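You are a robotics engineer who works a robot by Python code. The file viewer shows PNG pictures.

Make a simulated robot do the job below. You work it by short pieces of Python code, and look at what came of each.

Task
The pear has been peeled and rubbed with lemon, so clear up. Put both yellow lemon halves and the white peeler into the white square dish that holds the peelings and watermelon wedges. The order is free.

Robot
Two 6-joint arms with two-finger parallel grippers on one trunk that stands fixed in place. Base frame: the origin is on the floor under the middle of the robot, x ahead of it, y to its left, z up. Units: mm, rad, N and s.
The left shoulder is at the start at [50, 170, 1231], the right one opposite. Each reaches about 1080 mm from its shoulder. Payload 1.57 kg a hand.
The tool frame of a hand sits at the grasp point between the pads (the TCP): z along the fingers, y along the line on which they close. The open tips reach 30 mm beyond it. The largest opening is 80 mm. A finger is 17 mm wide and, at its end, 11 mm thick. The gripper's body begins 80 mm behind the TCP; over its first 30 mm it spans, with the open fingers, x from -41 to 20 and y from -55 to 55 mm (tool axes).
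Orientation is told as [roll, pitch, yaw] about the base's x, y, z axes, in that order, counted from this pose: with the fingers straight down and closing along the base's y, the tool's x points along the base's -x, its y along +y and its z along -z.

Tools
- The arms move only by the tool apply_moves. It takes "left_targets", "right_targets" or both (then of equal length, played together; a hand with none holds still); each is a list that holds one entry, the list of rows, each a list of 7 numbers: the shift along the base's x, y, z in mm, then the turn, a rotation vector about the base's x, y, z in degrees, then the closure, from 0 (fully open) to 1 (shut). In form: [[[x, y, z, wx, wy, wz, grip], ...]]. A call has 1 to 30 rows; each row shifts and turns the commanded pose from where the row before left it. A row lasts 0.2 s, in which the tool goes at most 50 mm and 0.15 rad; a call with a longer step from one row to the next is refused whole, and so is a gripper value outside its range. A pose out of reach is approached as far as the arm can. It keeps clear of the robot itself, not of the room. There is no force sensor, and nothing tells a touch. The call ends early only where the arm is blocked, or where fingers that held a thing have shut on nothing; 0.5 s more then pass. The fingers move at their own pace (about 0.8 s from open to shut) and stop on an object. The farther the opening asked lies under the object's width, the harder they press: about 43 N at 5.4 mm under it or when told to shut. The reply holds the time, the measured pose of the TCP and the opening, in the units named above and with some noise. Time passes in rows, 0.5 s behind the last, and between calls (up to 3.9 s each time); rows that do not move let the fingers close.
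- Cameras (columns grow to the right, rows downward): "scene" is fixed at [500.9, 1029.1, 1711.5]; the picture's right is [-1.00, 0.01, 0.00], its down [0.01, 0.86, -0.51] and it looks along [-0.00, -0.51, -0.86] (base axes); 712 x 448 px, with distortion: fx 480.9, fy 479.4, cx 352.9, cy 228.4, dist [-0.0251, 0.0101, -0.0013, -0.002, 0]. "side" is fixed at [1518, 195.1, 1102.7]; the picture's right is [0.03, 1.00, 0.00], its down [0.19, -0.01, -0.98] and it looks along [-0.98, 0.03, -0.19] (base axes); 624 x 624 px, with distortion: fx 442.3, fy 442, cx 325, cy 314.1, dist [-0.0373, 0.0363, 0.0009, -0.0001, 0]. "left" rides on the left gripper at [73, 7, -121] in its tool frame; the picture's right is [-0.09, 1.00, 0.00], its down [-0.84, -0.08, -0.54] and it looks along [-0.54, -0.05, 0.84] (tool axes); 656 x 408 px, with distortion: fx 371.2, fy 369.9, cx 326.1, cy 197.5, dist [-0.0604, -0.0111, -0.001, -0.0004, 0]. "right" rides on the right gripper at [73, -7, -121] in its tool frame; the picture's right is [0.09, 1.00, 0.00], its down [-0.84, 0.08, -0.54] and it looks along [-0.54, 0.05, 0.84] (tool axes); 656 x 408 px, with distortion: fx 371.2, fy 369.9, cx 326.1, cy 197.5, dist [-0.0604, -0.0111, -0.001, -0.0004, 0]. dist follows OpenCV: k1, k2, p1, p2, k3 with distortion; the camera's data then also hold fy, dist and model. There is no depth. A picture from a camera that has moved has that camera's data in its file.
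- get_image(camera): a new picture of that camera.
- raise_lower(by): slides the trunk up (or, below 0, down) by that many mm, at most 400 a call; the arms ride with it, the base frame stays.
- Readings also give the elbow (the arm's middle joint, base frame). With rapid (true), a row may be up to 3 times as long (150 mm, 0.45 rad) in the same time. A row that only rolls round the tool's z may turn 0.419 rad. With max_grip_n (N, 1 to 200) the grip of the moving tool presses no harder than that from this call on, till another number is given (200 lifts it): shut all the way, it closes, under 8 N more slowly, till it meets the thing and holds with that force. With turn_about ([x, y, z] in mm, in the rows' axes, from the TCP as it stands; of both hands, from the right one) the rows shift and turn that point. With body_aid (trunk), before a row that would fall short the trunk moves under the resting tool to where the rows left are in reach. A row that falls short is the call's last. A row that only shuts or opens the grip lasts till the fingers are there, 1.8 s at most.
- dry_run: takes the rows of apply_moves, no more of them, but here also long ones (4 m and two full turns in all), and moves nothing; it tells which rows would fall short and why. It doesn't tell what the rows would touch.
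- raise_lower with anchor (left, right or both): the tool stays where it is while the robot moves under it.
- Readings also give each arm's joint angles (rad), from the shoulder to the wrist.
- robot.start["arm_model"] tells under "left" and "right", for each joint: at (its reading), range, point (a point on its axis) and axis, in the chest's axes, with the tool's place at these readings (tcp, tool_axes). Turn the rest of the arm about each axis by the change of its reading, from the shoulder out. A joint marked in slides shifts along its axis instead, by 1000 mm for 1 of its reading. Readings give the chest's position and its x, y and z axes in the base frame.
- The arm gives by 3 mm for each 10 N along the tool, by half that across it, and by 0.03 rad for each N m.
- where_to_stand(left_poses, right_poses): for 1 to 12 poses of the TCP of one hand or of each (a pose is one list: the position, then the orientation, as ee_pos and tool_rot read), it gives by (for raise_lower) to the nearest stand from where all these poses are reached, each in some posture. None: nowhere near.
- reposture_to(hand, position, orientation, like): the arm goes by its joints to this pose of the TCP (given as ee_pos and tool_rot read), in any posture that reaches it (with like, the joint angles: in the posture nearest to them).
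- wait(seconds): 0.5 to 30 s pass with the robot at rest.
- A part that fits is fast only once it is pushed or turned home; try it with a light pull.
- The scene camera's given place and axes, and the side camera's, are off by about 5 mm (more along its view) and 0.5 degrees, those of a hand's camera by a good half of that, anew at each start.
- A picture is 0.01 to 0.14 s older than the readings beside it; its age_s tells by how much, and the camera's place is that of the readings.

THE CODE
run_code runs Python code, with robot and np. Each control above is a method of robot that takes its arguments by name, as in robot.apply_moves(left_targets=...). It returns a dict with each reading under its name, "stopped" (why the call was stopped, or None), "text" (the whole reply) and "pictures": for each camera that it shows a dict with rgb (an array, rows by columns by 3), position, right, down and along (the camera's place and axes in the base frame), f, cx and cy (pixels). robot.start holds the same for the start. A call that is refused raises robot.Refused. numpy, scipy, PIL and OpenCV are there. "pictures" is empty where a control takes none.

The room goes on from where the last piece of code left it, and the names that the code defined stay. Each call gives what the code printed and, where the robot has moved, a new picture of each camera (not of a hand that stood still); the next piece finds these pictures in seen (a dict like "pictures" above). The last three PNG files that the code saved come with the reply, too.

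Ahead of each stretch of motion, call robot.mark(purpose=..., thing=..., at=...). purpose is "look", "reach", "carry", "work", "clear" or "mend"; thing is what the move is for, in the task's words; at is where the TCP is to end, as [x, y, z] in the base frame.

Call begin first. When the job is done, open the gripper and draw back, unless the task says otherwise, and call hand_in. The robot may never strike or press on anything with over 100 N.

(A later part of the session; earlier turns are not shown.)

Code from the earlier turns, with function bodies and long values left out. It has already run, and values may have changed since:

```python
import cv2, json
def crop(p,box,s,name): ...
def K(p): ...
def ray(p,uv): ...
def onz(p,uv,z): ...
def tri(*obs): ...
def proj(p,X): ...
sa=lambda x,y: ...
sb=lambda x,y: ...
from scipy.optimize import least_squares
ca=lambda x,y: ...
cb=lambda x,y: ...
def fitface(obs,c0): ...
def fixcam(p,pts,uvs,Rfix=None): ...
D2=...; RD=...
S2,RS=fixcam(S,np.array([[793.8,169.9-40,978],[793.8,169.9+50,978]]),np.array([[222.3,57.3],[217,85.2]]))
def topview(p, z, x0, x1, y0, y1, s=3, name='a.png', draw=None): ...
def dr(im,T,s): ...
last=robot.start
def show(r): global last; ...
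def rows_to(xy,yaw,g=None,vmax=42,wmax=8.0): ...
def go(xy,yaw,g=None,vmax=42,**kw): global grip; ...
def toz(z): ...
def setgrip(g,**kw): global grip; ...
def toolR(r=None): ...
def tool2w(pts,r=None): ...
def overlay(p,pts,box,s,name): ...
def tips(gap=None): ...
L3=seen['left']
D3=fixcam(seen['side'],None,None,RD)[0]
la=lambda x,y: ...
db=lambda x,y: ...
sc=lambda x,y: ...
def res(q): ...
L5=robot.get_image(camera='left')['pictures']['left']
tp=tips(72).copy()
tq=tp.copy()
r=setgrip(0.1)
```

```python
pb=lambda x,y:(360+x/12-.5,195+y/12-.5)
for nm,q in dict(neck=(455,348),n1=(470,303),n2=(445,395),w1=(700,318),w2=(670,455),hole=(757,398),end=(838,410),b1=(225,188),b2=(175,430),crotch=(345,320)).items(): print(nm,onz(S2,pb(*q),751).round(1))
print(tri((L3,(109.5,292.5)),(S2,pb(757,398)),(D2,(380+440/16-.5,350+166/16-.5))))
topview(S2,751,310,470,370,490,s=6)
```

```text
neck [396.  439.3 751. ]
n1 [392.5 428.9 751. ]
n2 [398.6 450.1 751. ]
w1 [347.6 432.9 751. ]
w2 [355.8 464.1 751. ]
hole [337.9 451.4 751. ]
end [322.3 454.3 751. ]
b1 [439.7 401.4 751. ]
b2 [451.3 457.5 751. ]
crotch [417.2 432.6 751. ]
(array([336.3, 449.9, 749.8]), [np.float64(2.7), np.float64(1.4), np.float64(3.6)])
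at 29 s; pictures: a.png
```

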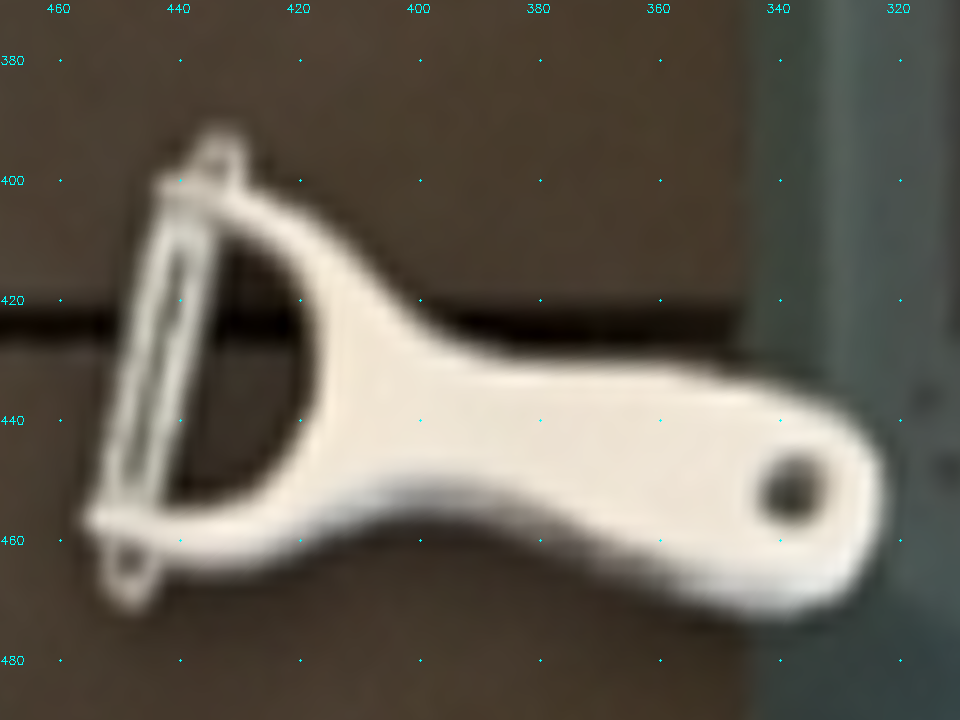

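```python
r=toz(860)
robot.mark(purpose='reach',thing='white peeler',at=[387,441,771])
r=go([387,441],-11.5,g=0.4)
L6=robot.get_image(camera='left')['pictures']['left']
tp=tips().copy();tp[:,2]=750
overlay(L6,np.r_[tips(),tp],(190,0,470,200),4,'a.png')
```

```text
t 30.6 pos [569.3, 660.0, 859.0] rot [-0.2  0.2 12.1] gap 71.6 stopped None
t 33.3 pos [387.3, 439.4, 859.7] rot [  0.1  -0.1 -11.2] gap 47.9 stopped None
at 33 s; pictures: scene, right, left, side, a.png
```

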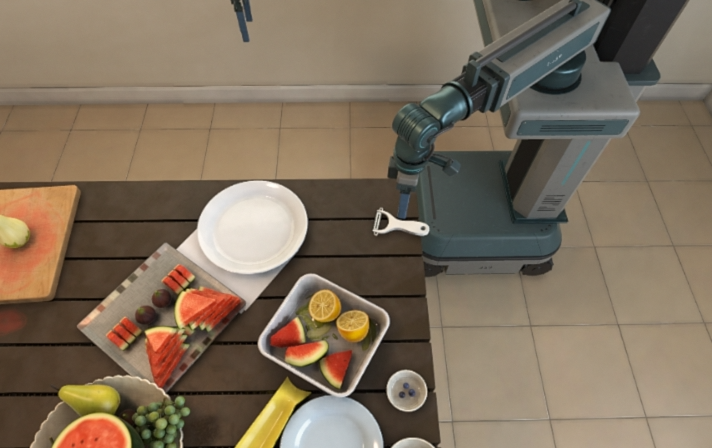

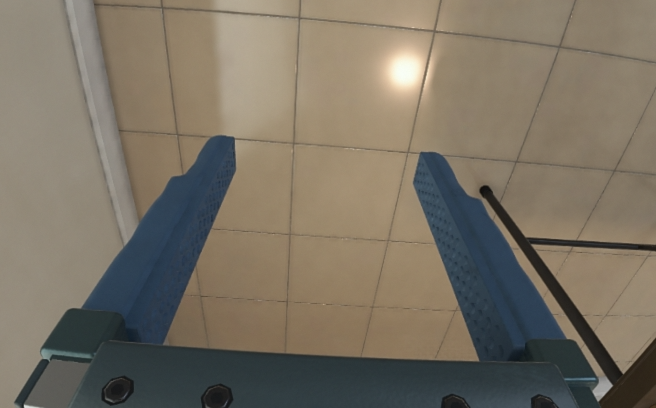

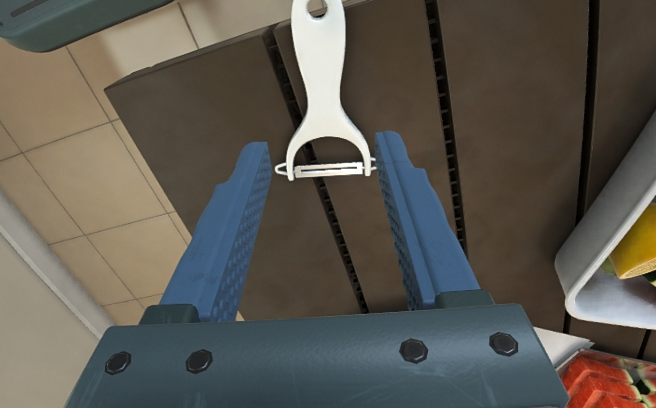

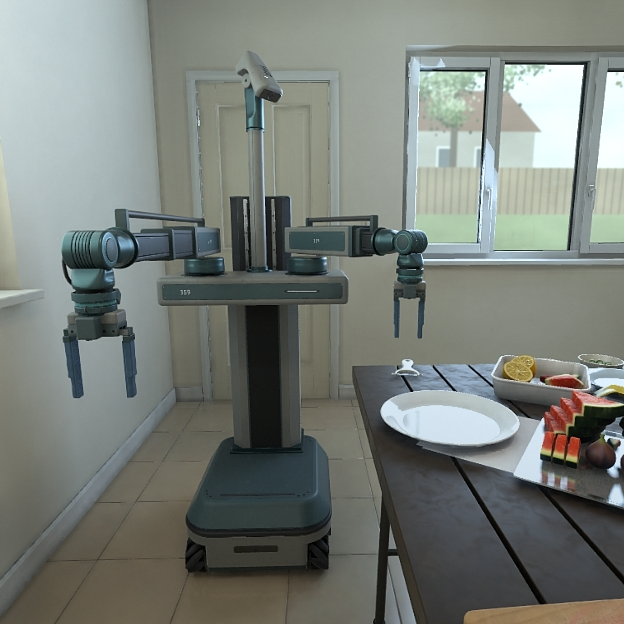

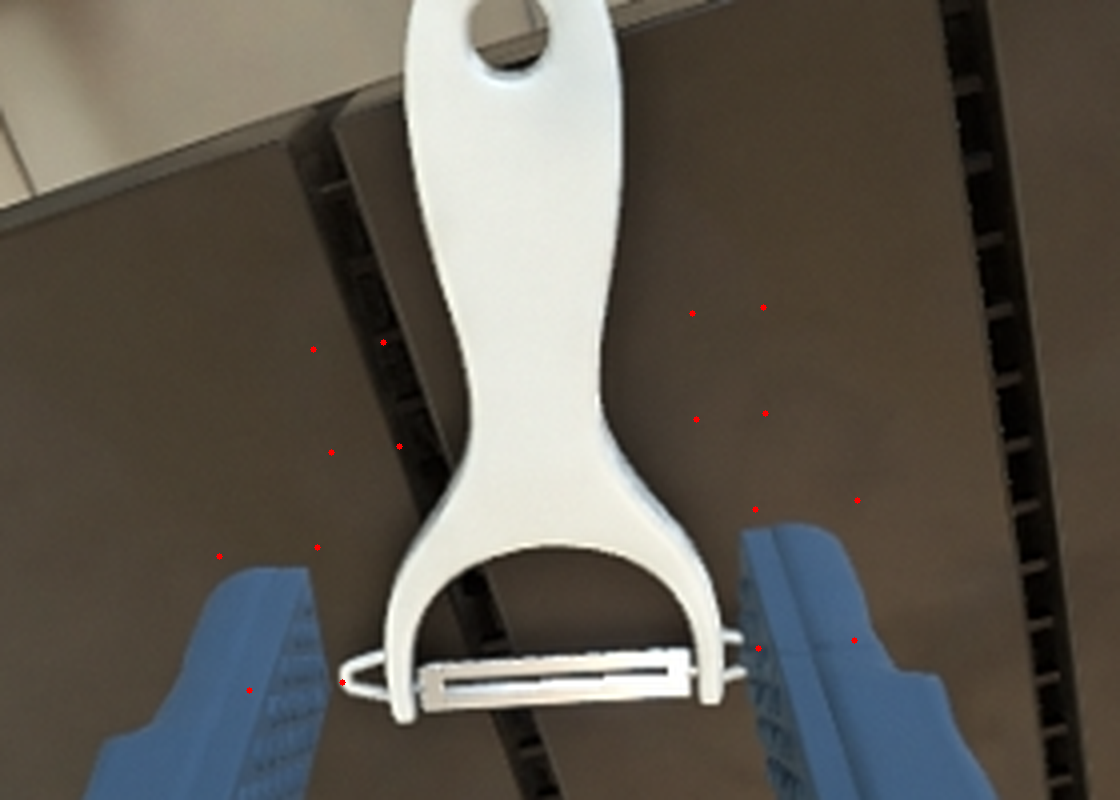

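```python
ims=[robot.get_image(camera='side') for _ in range(4)]
print([i.get('left_ee_pos') for i in ims])
D6=fixcam(ims[0]['pictures']['side'],None,None,RD)[0]
D6['rgb']=np.mean([i['pictures']['side']['rgb'] for i in ims],0).astype(np.uint8)
overlay(D6,np.r_[tips(),[[344,296,738],[344,416,738],[344,516,738]]],(345,320,445,390),12,'a.png')
# hand camera corrected on its own fingertips
g=last['left_finger_gap']/2
l6=lambda x,y:(190+x/4-.5,y/4-.5)
L6c,_=fixcam(L6,tool2w([[8.5,-g,30],[8.5,g,30]]),np.array([l6(305,565),l6(745,526)]))
for Lx in (L6,L6c):
    print('corner',tri((Lx,(104,90)),(S2,sa(940,75)),(D2,sb(52,146))))
    print('hole',tri((Lx,l6(510,30)),(S2,pb(757,398)),(D2,(380+440/16-.5,350+166/16-.5))))
    print('crotch',tri((Lx,l6(555,545)),(S2,pb(345,320)),(D2,(380+430/16-.5,350+318/16-.5))))
    print('ear',tri((Lx,l6(340,680)),(S2,pb(258,148)),(D2,(380+185/16-.5,350+378/16-.5))))
    print('waist',onz(Lx,l6(470,405),752),onz(Lx,l6(601,392),752))
```

```text
[None, None, None, None]
corner (array([343.7, 296.4, 738. ]), [np.float64(1.0), np.float64(0.9), np.float64(2.0)])
hole (array([337.2, 449.4, 751.7]), [np.float64(0.3), np.float64(2.1), np.float64(2.3)])
crotch (array([415.7, 431.6, 749.7]), [np.float64(2.0), np.float64(1.4), np.float64(2.0)])
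ear (array([431.4, 387.8, 745.3]), [np.float64(0.9), np.float64(0.9), np.float64(1.1)])
waist [387.13722082 427.64380473 752.        ] [390.99884968 447.95370339 752.        ]
corner (array([342.6, 297.2, 737.1]), [np.float64(3.1), np.float64(1.3), np.float64(2.8)])
hole (array([336.2, 450.3, 751.5]), [np.float64(1.9), np.float64(2.0), np.float64(2.9)])
crotch (array([414.7, 432.6, 749.2]), [np.float64(3.9), np.float64(2.6), np.float64(2.7)])
ear (array([430.3, 388.7, 744.6]), [np.float64(3.0), np.float64(2.2), np.float64(1.8)])
waist [384.92212953 430.24085875 752.        ] [388.78766927 450.46884464 752.        ]
at 33 s; pictures: a.png
```

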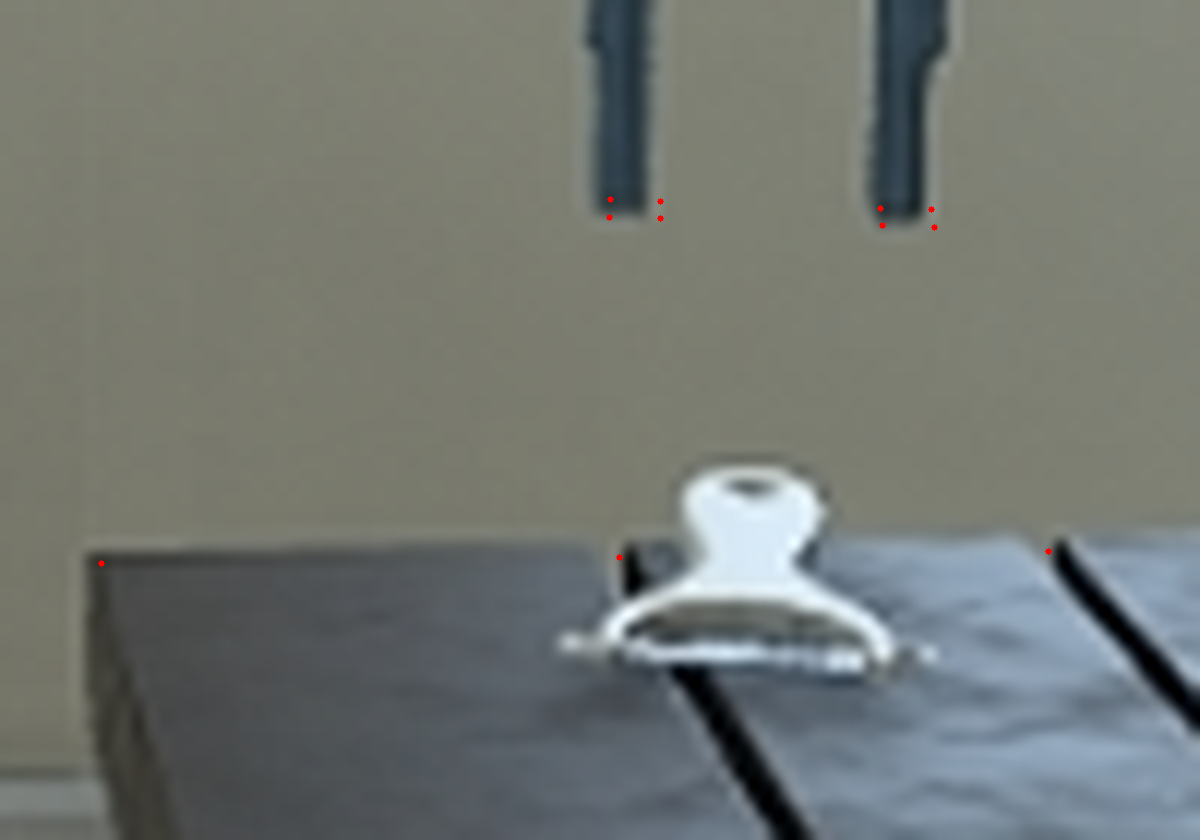

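```python
robot.mark(purpose='reach',thing='white peeler',at=[387,440,773])
r=toz(773)
D7=fixcam(robot.get_image(camera='side')['pictures']['side'],None,None,RD)[0]
overlay(D7,tips(),(370,330,445,390),14,'a.png')
```

```text
t 34.9 pos [387.4, 440.0, 774.1] rot [  0.1  -0.1 -11.2] gap 47.9 stopped None
at 35 s; pictures: scene, right, left, side, a.png
```

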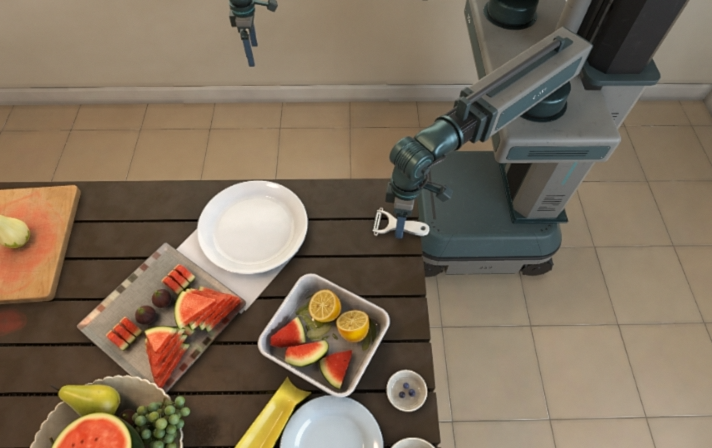

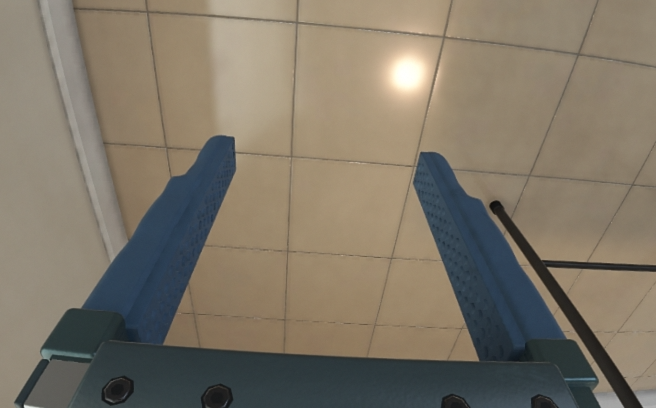

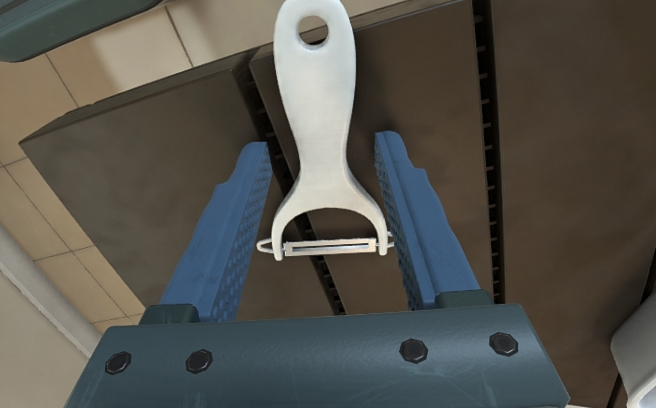

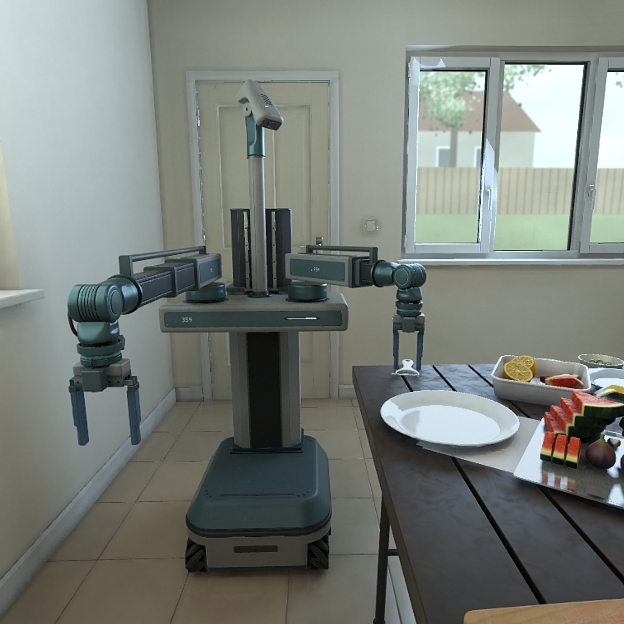

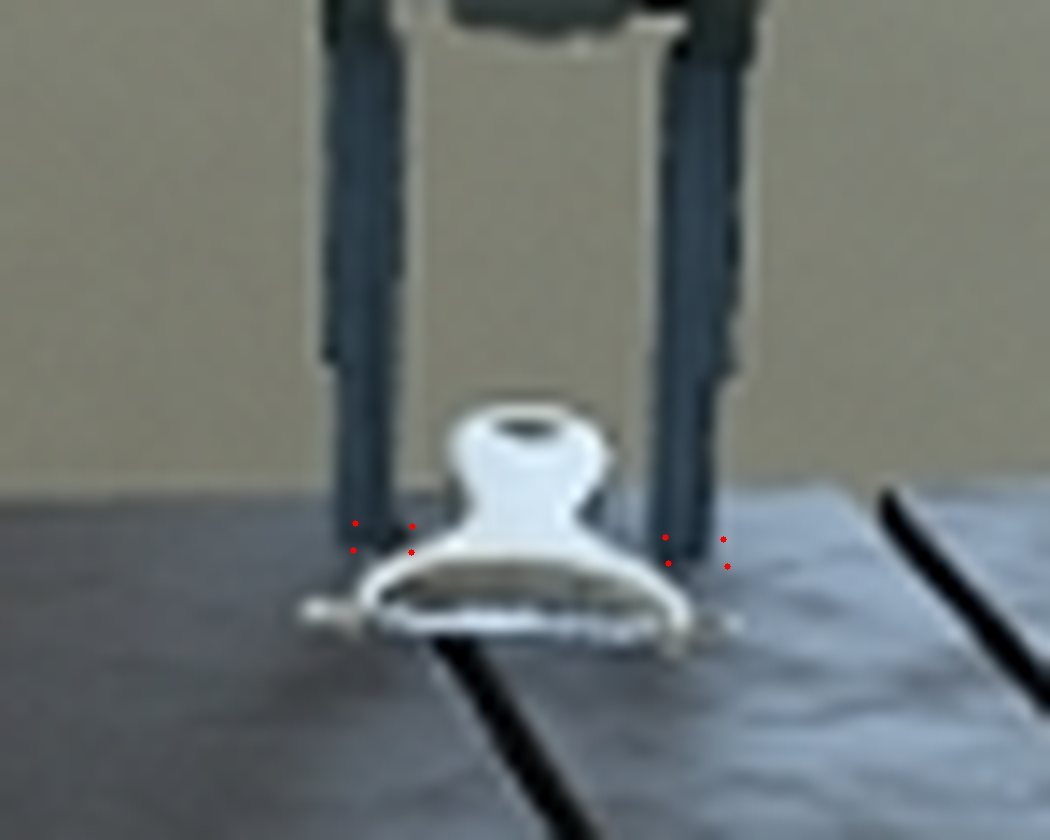

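```python
L7=dict(L6c);L7['position']=np.array(L6c['position'])+[0.1,0,774.1-859.7];L7['rgb']=seen['left']['rgb']
def waist(p,v0,v1):
    g=p['rgb'].astype(float).mean(2);best=[]
    for v in range(v0,v1):
        row=np.clip((g[v,285:365]-70)/(170-70),0,1);best.append((row.sum(),v,285+(row*np.arange(80)).sum()/row.sum()))
    return min(best)
print(waist(L6,85,115),waist(L7,140,180))
def crotch(p,u,v0,v1):
    g=p['rgb'].astype(float).mean(2)[v0:v1,u];return v0-.5+np.clip((g-70)/100,0,1).sum()
a=crotch(L6,328,125,145);b=crotch(L7,328,195,220);print(a,b)
print('crotch',tri((L6c,(328,a)),(L7,(328,b))),'hole',tri((L6c,l6(510,30)),(L7,(313,31))))
for p,(v0,v1) in((L6c,(85,115)),(L7,(140,180))):
    w,v,u=waist(p,v0,v1)
    print([(z,round(np.linalg.norm(onz(p,(u-w/2,v),z)-onz(p,(u+w/2,v),z)),2)) for z in(745,750,755)])
```

```text
(np.float64(32.43), 100, np.float64(323.30157261794636)) (np.float64(46.36333333333333), 158, np.float64(322.32274067150763))
136.08666666666667 207.28
crotch (array([411.9, 435.5, 750.7]), [np.float64(0.6), np.float64(0.6)]) hole (array([333.6, 452.8, 775.1]), [np.float64(0.1), np.float64(0.1)])
[(745, np.float64(20.93)), (750, np.float64(20.49)), (755, np.float64(20.04))]
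[(745, np.float64(20.76)), (750, np.float64(20.07)), (755, np.float64(19.38))]
at 35 s; pictures: none, as the robot has not moved
```

```python
r=setgrip(1.0,max_grip_n=15)
S8=fixcam(robot.get_image(camera='scene')['pictures']['scene'],None,None,RS)[0]
# peeler outline: a along the head direction, b across
half=[(-66,0),(-62,10),(-48,16),(-25,14),(0,10),(12,12),(25,22),(40,29),(52,30),(55,40),(60,30),(66,29)]
outl=np.array(half+[(a,-b) for a,b in half[::-1]],float)
def peel(xy,yaw):
    c,s=np.cos(np.radians(yaw)),np.sin(np.radians(yaw));return np.array(xy)+outl@np.array([[c,s],[-s,c]])
rim=[onz(S2,sa(*q),788) for q in [(490,475),(520,457),(555,465),(815,600),(836,635),(828,675),(695,925),(655,945),(620,935),(335,780),(315,745),(325,710)]]
def dr(im,T,s):
    cv2.polylines(im,[np.array([T(*r[:2]) for r in rim])],True,(255,0,255),1)
    cv2.polylines(im,[np.array([T(*r) for r in peel([572,752],-36)])],True,(0,0,255),2)
topview(S8,772,390,720,540,880,draw=dr)
l5=lambda x,y:(130+x/3-.5,y/3-.5)
print('C tip',tri((L5,l5(1040,35)),(L3,la(475,52)),(S2,sc(775,683))))
print('C far',tri((L5,l5(1366,232)),(S2,sc(682,990)),(D3,db(788,522))))
print('B end',tri((L5,l5(897,295)),(L3,la(705,208)),(S2,sc(555,603))))
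print('B corner',tri((L5,l5(1108,440)),(S2,sc(370,812)),(D3,db(705,514))))
print('B other',tri((L3,la(1175,100)),(S2,sc(240,760)),(D3,db(832,595))))
print('A tip',tri((L5,l5(795,738)),(L3,la(1198,368)),(S2,sc(125,578))))
print('A rind',tri((L3,la(866,484)),(S2,sc(338,415))),tri((L3,la(880,242)),(S2,sc(402,618))))
```

```text
t 37.0 pos [387.9, 440.0, 774.0] rot [ -0.1   0.1 -11.3] gap 28.2 stopped None
C tip (array([506.5, 740.4, 753.9]), [np.float64(2.4), np.float64(1.7), np.float64(0.9)])
C far (array([530.7, 817.8, 767. ]), [np.float64(3.2), np.float64(2.9), np.float64(1.0)])
B end (array([560.2, 722.6, 762.5]), [np.float64(1.7), np.float64(2.6), np.float64(1.1)])
B corner (array([588.6, 770.6, 783.9]), [np.float64(8.1), np.float64(17.5), np.float64(12.4)])
B other (array([633.5, 766.7, 781.2]), [np.float64(2.2), np.float64(2.0), np.float64(1.0)])
A tip (array([666.5, 720.9, 782.2]), [np.float64(1.3), np.float64(1.8), np.float64(0.6)])
A rind (array([619. , 670. , 759.7]), [np.float64(0.3), np.float64(0.3)]) (array([600.6, 722.8, 752.9]), [np.float64(0.2), np.float64(0.2)])
at 37 s; pictures: scene, left, side, a.png
```

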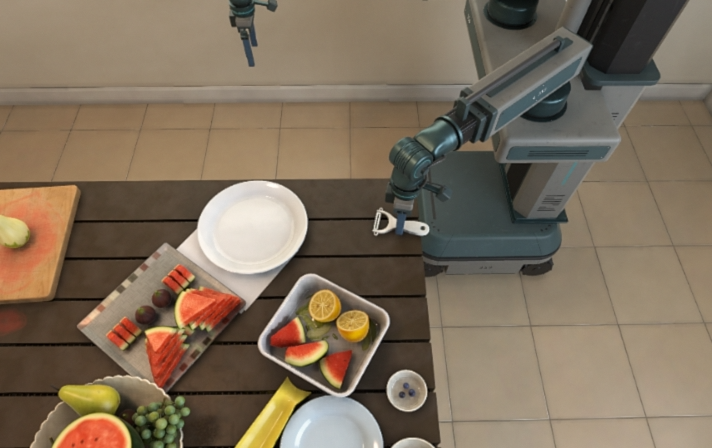

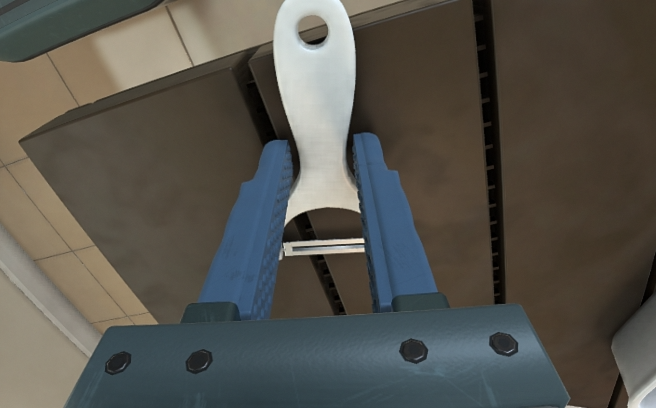

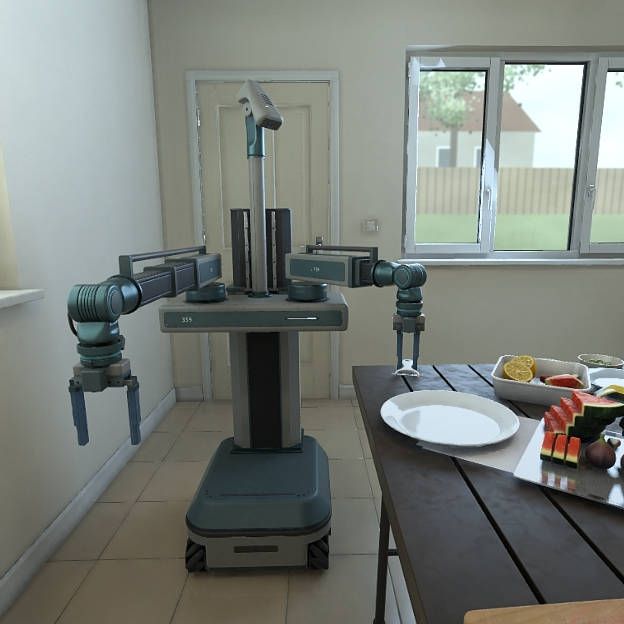

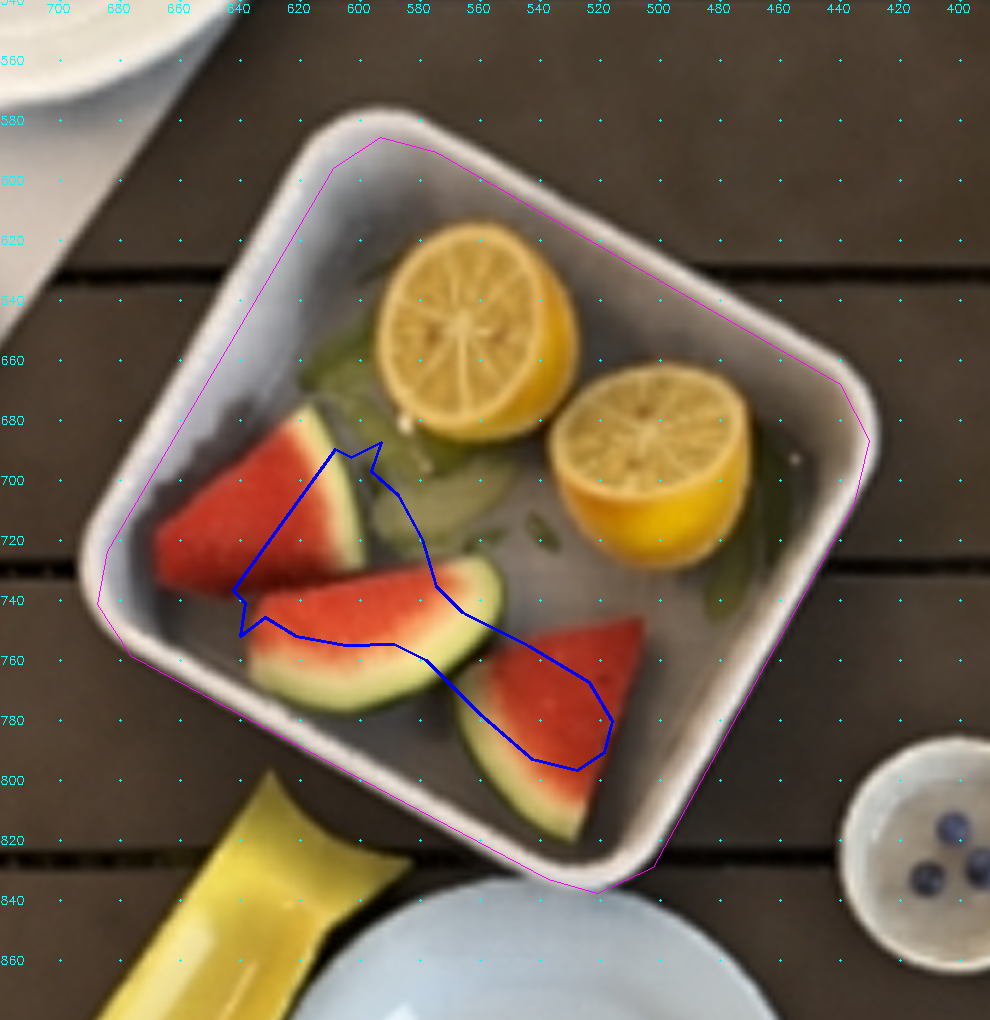

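```python
L8=robot.get_image(camera='left')['pictures']['left'];crop(L8,(250,100,400,270),6,'b.png')
from scipy.ndimage import gaussian_filter,map_coordinates
from scipy.optimize import minimize,linprog
def planefit(ref,poly,others,p0,c):
    m=np.zeros(ref['rgb'].shape[:2],np.uint8);cv2.fillPoly(m,[np.round(poly).astype(np.int32)],1)
    v,u=np.nonzero(m);k=max(1,len(u)//1500);u=u[::k];v=v[::k]
    n=cv2.undistortPoints(np.c_[u,v].astype(float)[:,None],K(ref),np.array(ref['dist']))[:,0]
    d=n[:,:1]*ref['right']+n[:,1:]*ref['down']+ref['along'];o=np.array(ref['position'])
    def feat(p,s):
        a=gaussian_filter(p['rgb'].astype(float),(s,s,0));return a/(a.sum(2,keepdims=True)+20)
    fr=feat(ref,1.5)[v,u];fo=[feat(p,s) for p,s in others]
    def res(q):
        t=(q[0]+q[1]*(o[0]-c[0])+q[2]*(o[1]-c[1])-o[2])/(d[:,2]-q[1]*d[:,0]-q[2]*d[:,1]);X=o+t[:,None]*d
        out=[]
        for (p,s),f in zip(others,fo):
            uv=proj(p,X);out.append((np.stack([map_coordinates(f[...,i],uv.T[::-1],order=1,mode='nearest') for i in range(3)],1)-fr).ravel())
        return np.concatenate(out)
    return least_squares(res,p0,loss='soft_l1',f_scale=.03,x_scale=[5,.1,.1]).x.round(2)
pB=planefit(L3,[la(*q) for q in[(705,205),(715,150),(790,75),(920,5),(1060,5),(1170,95),(1135,220)]],[(S2,.3),(L5,1.5)],[774,.1,.25],(595,750))
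pA=planefit(L3,[la(*q) for q in[(880,245),(1085,250),(1195,300),(1195,365),(868,480)]],[(S2,.3)],[765,.4,0.01],(630,710))
pC=planefit(L5,[l5(*q) for q in[(1040,38),(1365,230),(1270,320),(1080,360),(1025,300),(1015,190)]],[(S2,.3)],[760,.01,.1],(535,775))
print(pA,pB,pC)
for q in[(522,560),(580,535),(640,520),(705,514),(780,550),(830,595),(480,530),(560,524),(788,522)]:
    o,d=ray(D3,db(q[0]+10,q[1]+3));print(q,[(o+d*(x-o[0])/d[0]).round().tolist() for x in(510,560,600,640)])
```

```text
[ 7.6804e+02  3.4000e-01 -1.4000e-01] [785.57   1.02  -0.99] [7.5825e+02 2.9000e-01 3.3000e-01]
(522, 560) [[510.0, 752.0, 749.0], [560.0, 725.0, 767.0], [600.0, 703.0, 781.0], [640.0, 680.0, 795.0]]
(580, 535) [[510.0, 770.0, 757.0], [560.0, 741.0, 774.0], [600.0, 718.0, 788.0], [640.0, 695.0, 801.0]]
(640, 520) [[510.0, 788.0, 761.0], [560.0, 758.0, 778.0], [600.0, 735.0, 792.0], [640.0, 711.0, 805.0]]
(705, 514) [[510.0, 808.0, 763.0], [560.0, 777.0, 780.0], [600.0, 753.0, 793.0], [640.0, 729.0, 807.0]]
(780, 550) [[510.0, 832.0, 751.0], [560.0, 801.0, 769.0], [600.0, 775.0, 782.0], [640.0, 750.0, 796.0]]
(830, 595) [[510.0, 849.0, 736.0], [560.0, 817.0, 755.0], [600.0, 791.0, 769.0], [640.0, 765.0, 784.0]]
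(480, 530) [[510.0, 738.0, 759.0], [560.0, 711.0, 776.0], [600.0, 690.0, 790.0], [640.0, 668.0, 803.0]]
(560, 524) [[510.0, 763.0, 760.0], [560.0, 735.0, 777.0], [600.0, 712.0, 791.0], [640.0, 690.0, 804.0]]
(788, 522) [[510.0, 834.0, 760.0], [560.0, 802.0, 777.0], [600.0, 777.0, 791.0], [640.0, 751.0, 804.0]]
at 37 s; pictures: b.png
```

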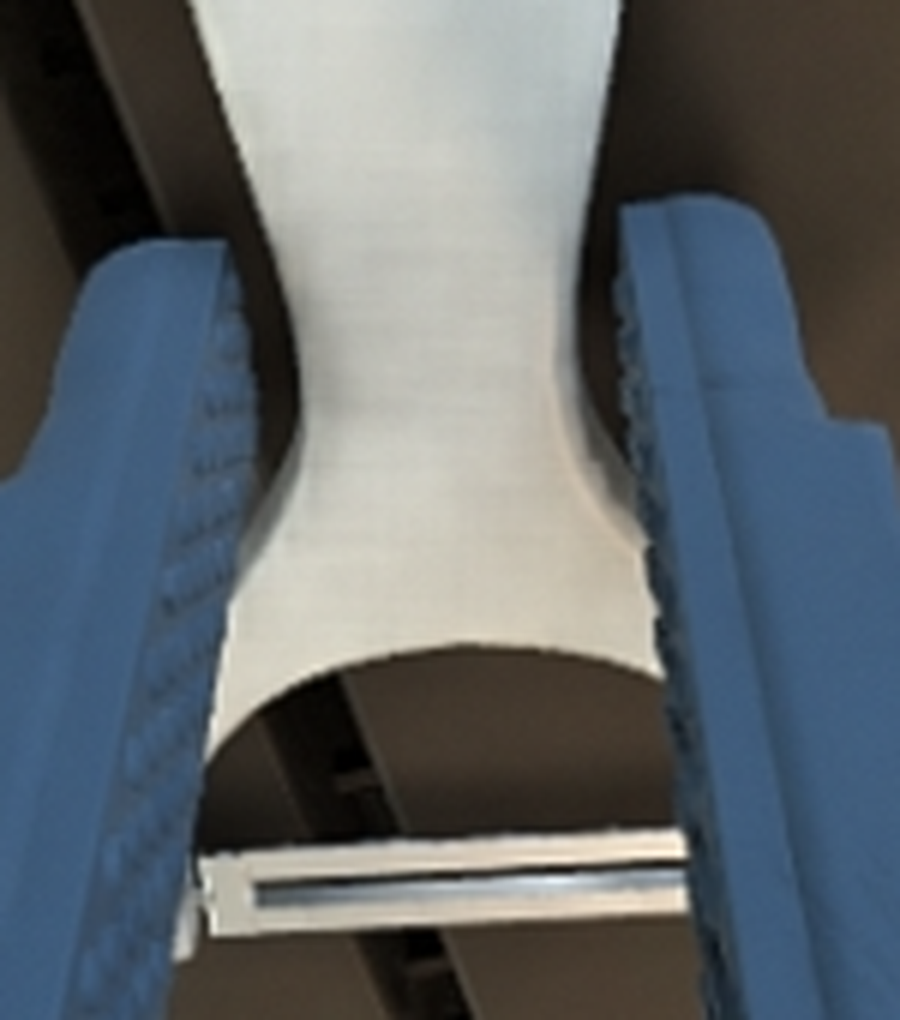

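```python
def onplane(p,uv,q,c):
    o,d=ray(p,uv);t=(q[0]+q[1]*(o[0]-c[0])+q[2]*(o[1]-c[1])-o[2])/(d[2]-q[1]*d[0]-q[2]*d[1]);return o+t*d
def pdist(x,poly):
    a=poly;b=np.roll(poly,-1,0);t=np.clip(((x-a)*(b-a)).sum(1)/((b-a)**2).sum(1),0,1);return np.linalg.norm(a+t[:,None]*(b-a)-x,axis=1).min()
B3=[la(*q) for q in[(708,210),(700,175),(725,115),(790,62),(860,25),(930,-2),(1000,-12),(1070,0),(1130,40),(1175,100),(1168,160),(1138,222),(1000,220)]]
B5=[l5(*q) for q in[(897,295),(935,282),(995,292),(1050,345),(1090,400),(1105,450),(1090,520),(1055,585),(1018,628)]]
BS=[sc(*q) for q in[(555,603),(585,640),(560,705),(480,770),(370,812),(290,795),(240,760),(245,700),(262,660)]]
BD=[db(x+10,y+3) for x,y in[(522,560),(580,535),(640,520),(705,514),(780,550),(830,595)]]
cB=(595,750)
def res(q):
    poly=np.array([onplane(L3,u,q,cB) for u in B3])
    return [pdist(onplane(p,u,q,cB),poly)*w for p,l,w in((L5,B5,1),(S2,BS,1)) for u in l]+[pdist(np.array(u),proj(D3,poly))*2 for u in BD]
s=least_squares(res,[780,.1,.3],x_scale=[5,.1,.1]);pB=s.x;print(pB,np.round(s.fun,1))
polyB=np.array([onplane(L3,u,pB,cB) for u in B3]);print(polyB.round())
polyA=np.array([onplane(L3,la(*u),pA,(630,710)) for u in[(880,245),(1085,250),(1195,300),(1195,365),(868,480),(860,360)]]);print(polyA.round())
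polyC=np.array([onplane(L5,l5(*u),[760,0.05,.17],(535,775)) for u in[(1040,38),(1365,230),(1270,320),(1080,360),(1025,300),(1015,190)]]);print(polyC.round())
D8=fixcam(robot.get_image(camera='side')['pictures']['side'],None,None,RD)[0]
overlay(D8,np.r_[polyB,polyC],(485,345,600,410),10,'a.png')
```

```text
[ 7.74146018e+02 -7.49693358e-03  2.57378625e-01] [2.5 2.6 3.7 3.4 1.4 0.9 2.2 0.8 1.2 0.5 0.7 0.1 0.2 3.8 4.2 2.4 4.3 1.8
 0.7 1.  2.5 5.2 1.2 3.8]
[[557. 723. 768.]
 [552. 730. 769.]
 [552. 742. 772.]
 [560. 754. 775.]
 [569. 763. 778.]
 [579. 770. 779.]
 [590. 775. 781.]
 [603. 776. 781.]
 [618. 773. 780.]
 [633. 766. 778.]
 [639. 756. 775.]
 [642. 743. 772.]
 [615. 736. 770.]]
[[599. 723. 756.]
 [637. 734. 767.]
 [661. 732. 775.]
 [666. 720. 779.]
 [615. 674. 768.]
 [604. 699. 761.]]
[[509. 741. 753.]
 [533. 816. 767.]
 [555. 804. 766.]
 [571. 768. 761.]
 [561. 753. 758.]
 [539. 744. 755.]]
at 37 s; pictures: a.png
```

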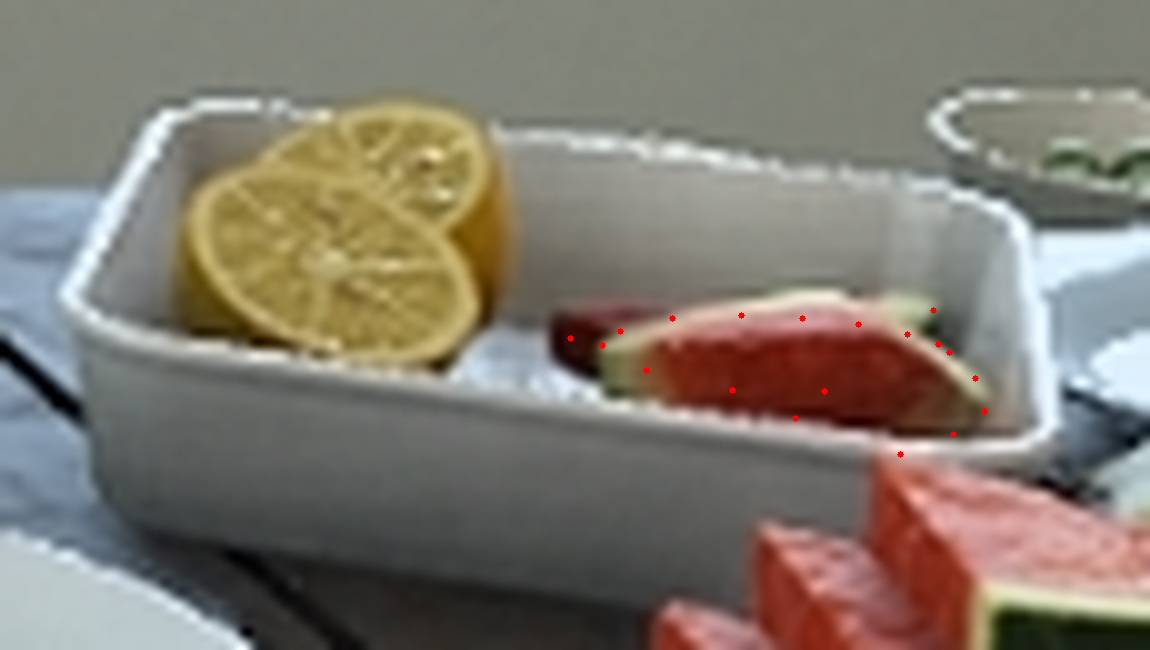

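```python
print('B top corner',tri((L3,la(1138,222)),(S2,sc(262,660))),tri((L3,la(1138,222)),(S2,sc(262,660)),(D3,db(715,517))))
print('B rind end',tri((L3,la(1175,100)),(S2,sc(240,760))))
print('A tip',tri((L3,la(1198,368)),(S2,sc(125,578))),tri((L3,la(1198,368)),(L5,l5(795,738))),proj(D8,[[666.5,720.9,782]]))
def res2(q):
    poly=np.array([onplane(L3,u,q,cB) for u in B3])
    return [pdist(onplane(p,u,q,cB),poly)*w for p,l,w in((L5,B5+[l5(905,480)],1),(S2,BS,1)) for u in l]+[pdist(np.array(u),proj(D3,poly))*2 for u in BD]
for q0 in([780,.1,.3],[785,.5,-.5],[770,0,.8],[775,-.2,1.]):
    s=least_squares(res2,q0,x_scale=[5,.1,.1]);print(s.x.round(2),round(s.cost,1))
ims=[robot.get_image(camera='side')['pictures']['side']['rgb'] for _ in range(8)]
a=np.mean(ims,0);a=(np.clip(a/200,0,1)**.7*255).astype(np.uint8)
crop({'rgb':a},(530,360,595,400),18,'a.png')
crop(L5,(350,70,530,260),6,'b.png')
```

```text
B top corner (array([630.7, 744.5, 788.6]), [np.float64(0.2), np.float64(0.2)]) (array([624.9, 744.3, 799.2]), [np.float64(2.0), np.float64(5.4), np.float64(5.7)])
B rind end (array([636.2, 765.6, 774.1]), [np.float64(0.8), np.float64(0.8)])
A tip (array([667.8, 719.6, 778.2]), [np.float64(0.3), np.float64(0.3)]) (array([664. , 720.6, 784.9]), [np.float64(1.4), np.float64(1.4)]) [[571.273751   389.66462378]]
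[ 7.7429e+02 -0.0000e+00  2.5000e-01] 80.0
[ 7.783e+02  3.800e-01 -3.100e-01] 214.2
[ 7.7429e+02 -0.0000e+00  2.5000e-01] 80.0
[ 7.7429e+02 -0.0000e+00  2.5000e-01] 80.0
at 37 s; pictures: a.png, b.png
```

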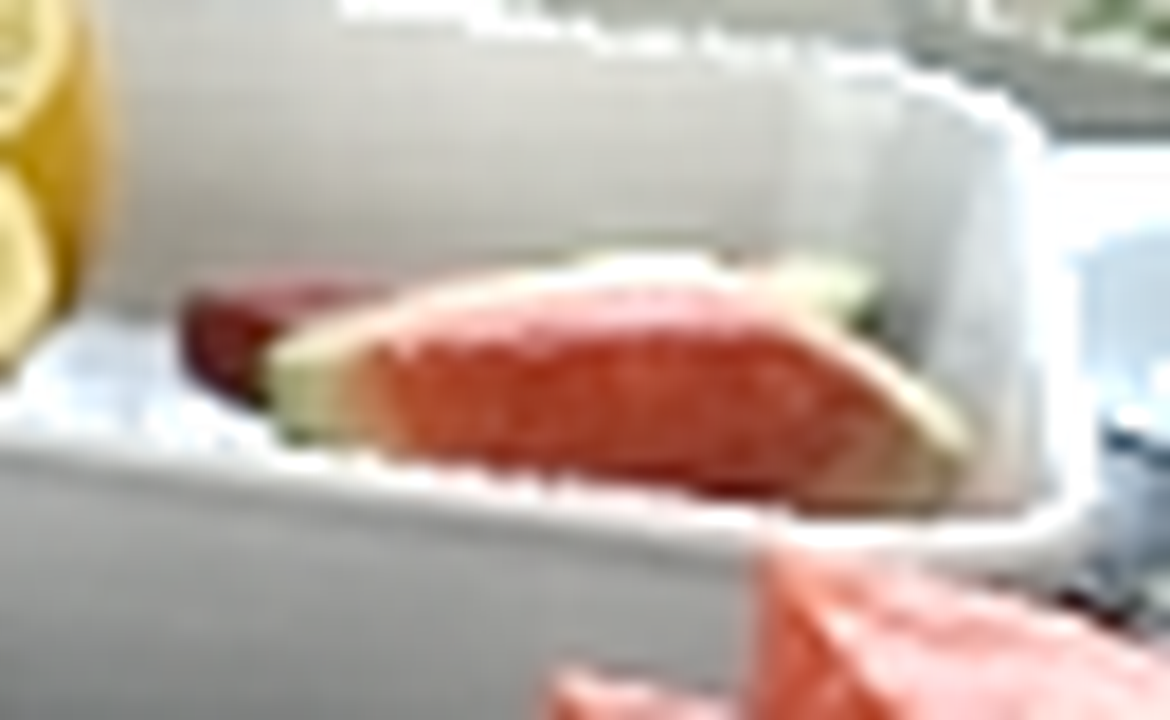

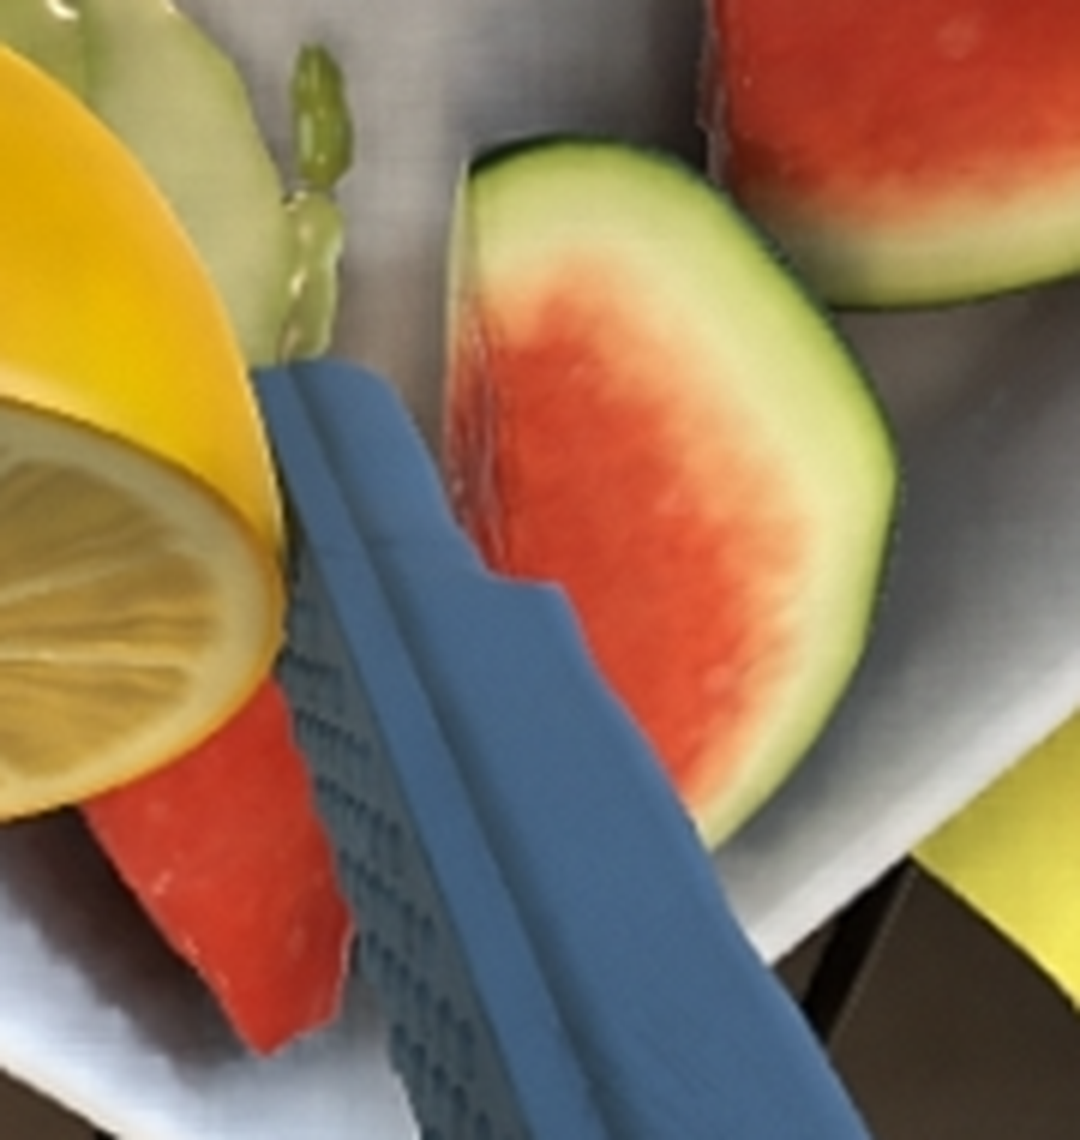

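```python
robot.mark(purpose='carry',thing='white peeler',at=[555,737,809])
r=toz(865)
```

```text
t 38.5 pos [388.7, 439.9, 863.9] rot [ -0.1   0.2 -11.3] gap 28.2 stopped None
at 39 s; pictures: scene, right, left, side
```

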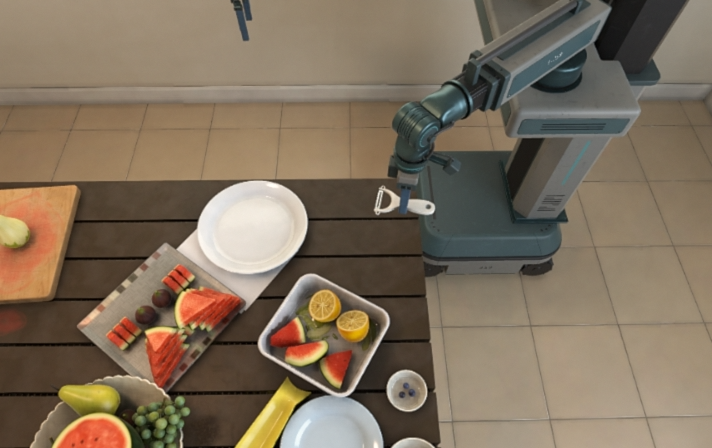

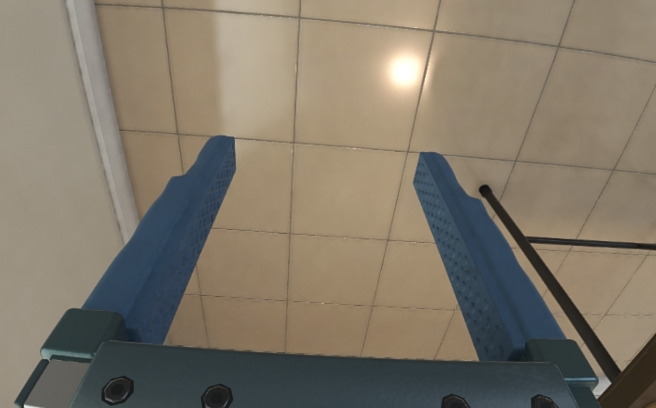

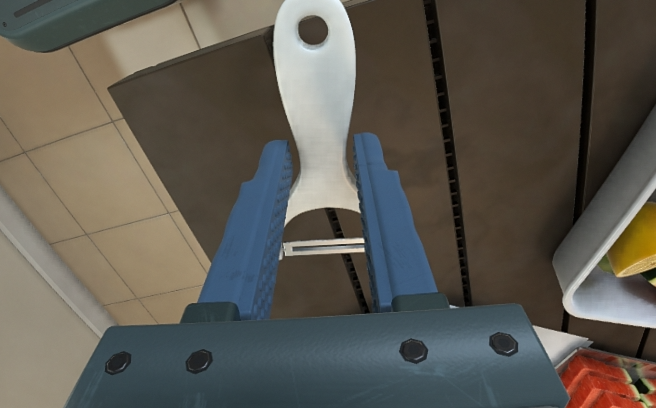

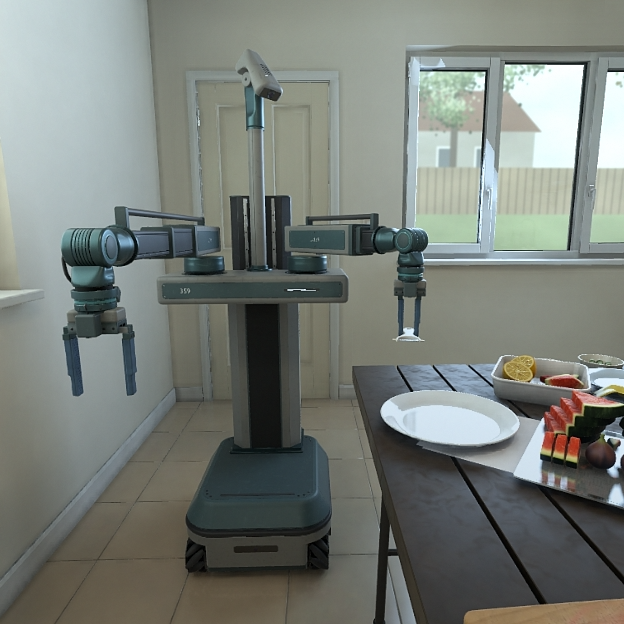

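```python
w=np.array([.25,.55,.85]+[1]*15+[.85,.55,.25]);w/=w.sum()
d=np.array([555,737])-last['left_ee_pos'][:2];dy=140-np.degrees(last['left_tool_rot'][2])
rows=[[float(d[0]*a),float(d[1]*a),0,0,0,float(dy*a),1.0] for a in w]
t=robot.dry_run(left_targets=[rows])['text'];print(t,dy*w.max())
if 'every row is in reach' in t:
    show(robot.apply_moves(left_targets=[rows]))
    L9=robot.get_image(camera='left')['pictures']['left']
    o=peel(last['left_ee_pos'][:2],np.degrees(last['left_tool_rot'][2]))
    tp=tips(37).copy();tp[:,2]=778
    overlay(L9,np.r_[np.c_[o,np.full(len(o),778)],tp],(130,0,530,300),3,'a.png')
```

```text
every row is in reach 8.267063855960503
t 43.2 pos [553.7, 737.3, 863.0] rot [-2.000e-01  1.000e-01  1.399e+02] gap 28.2 stopped None
at 43 s; pictures: scene, left, side, a.png
```

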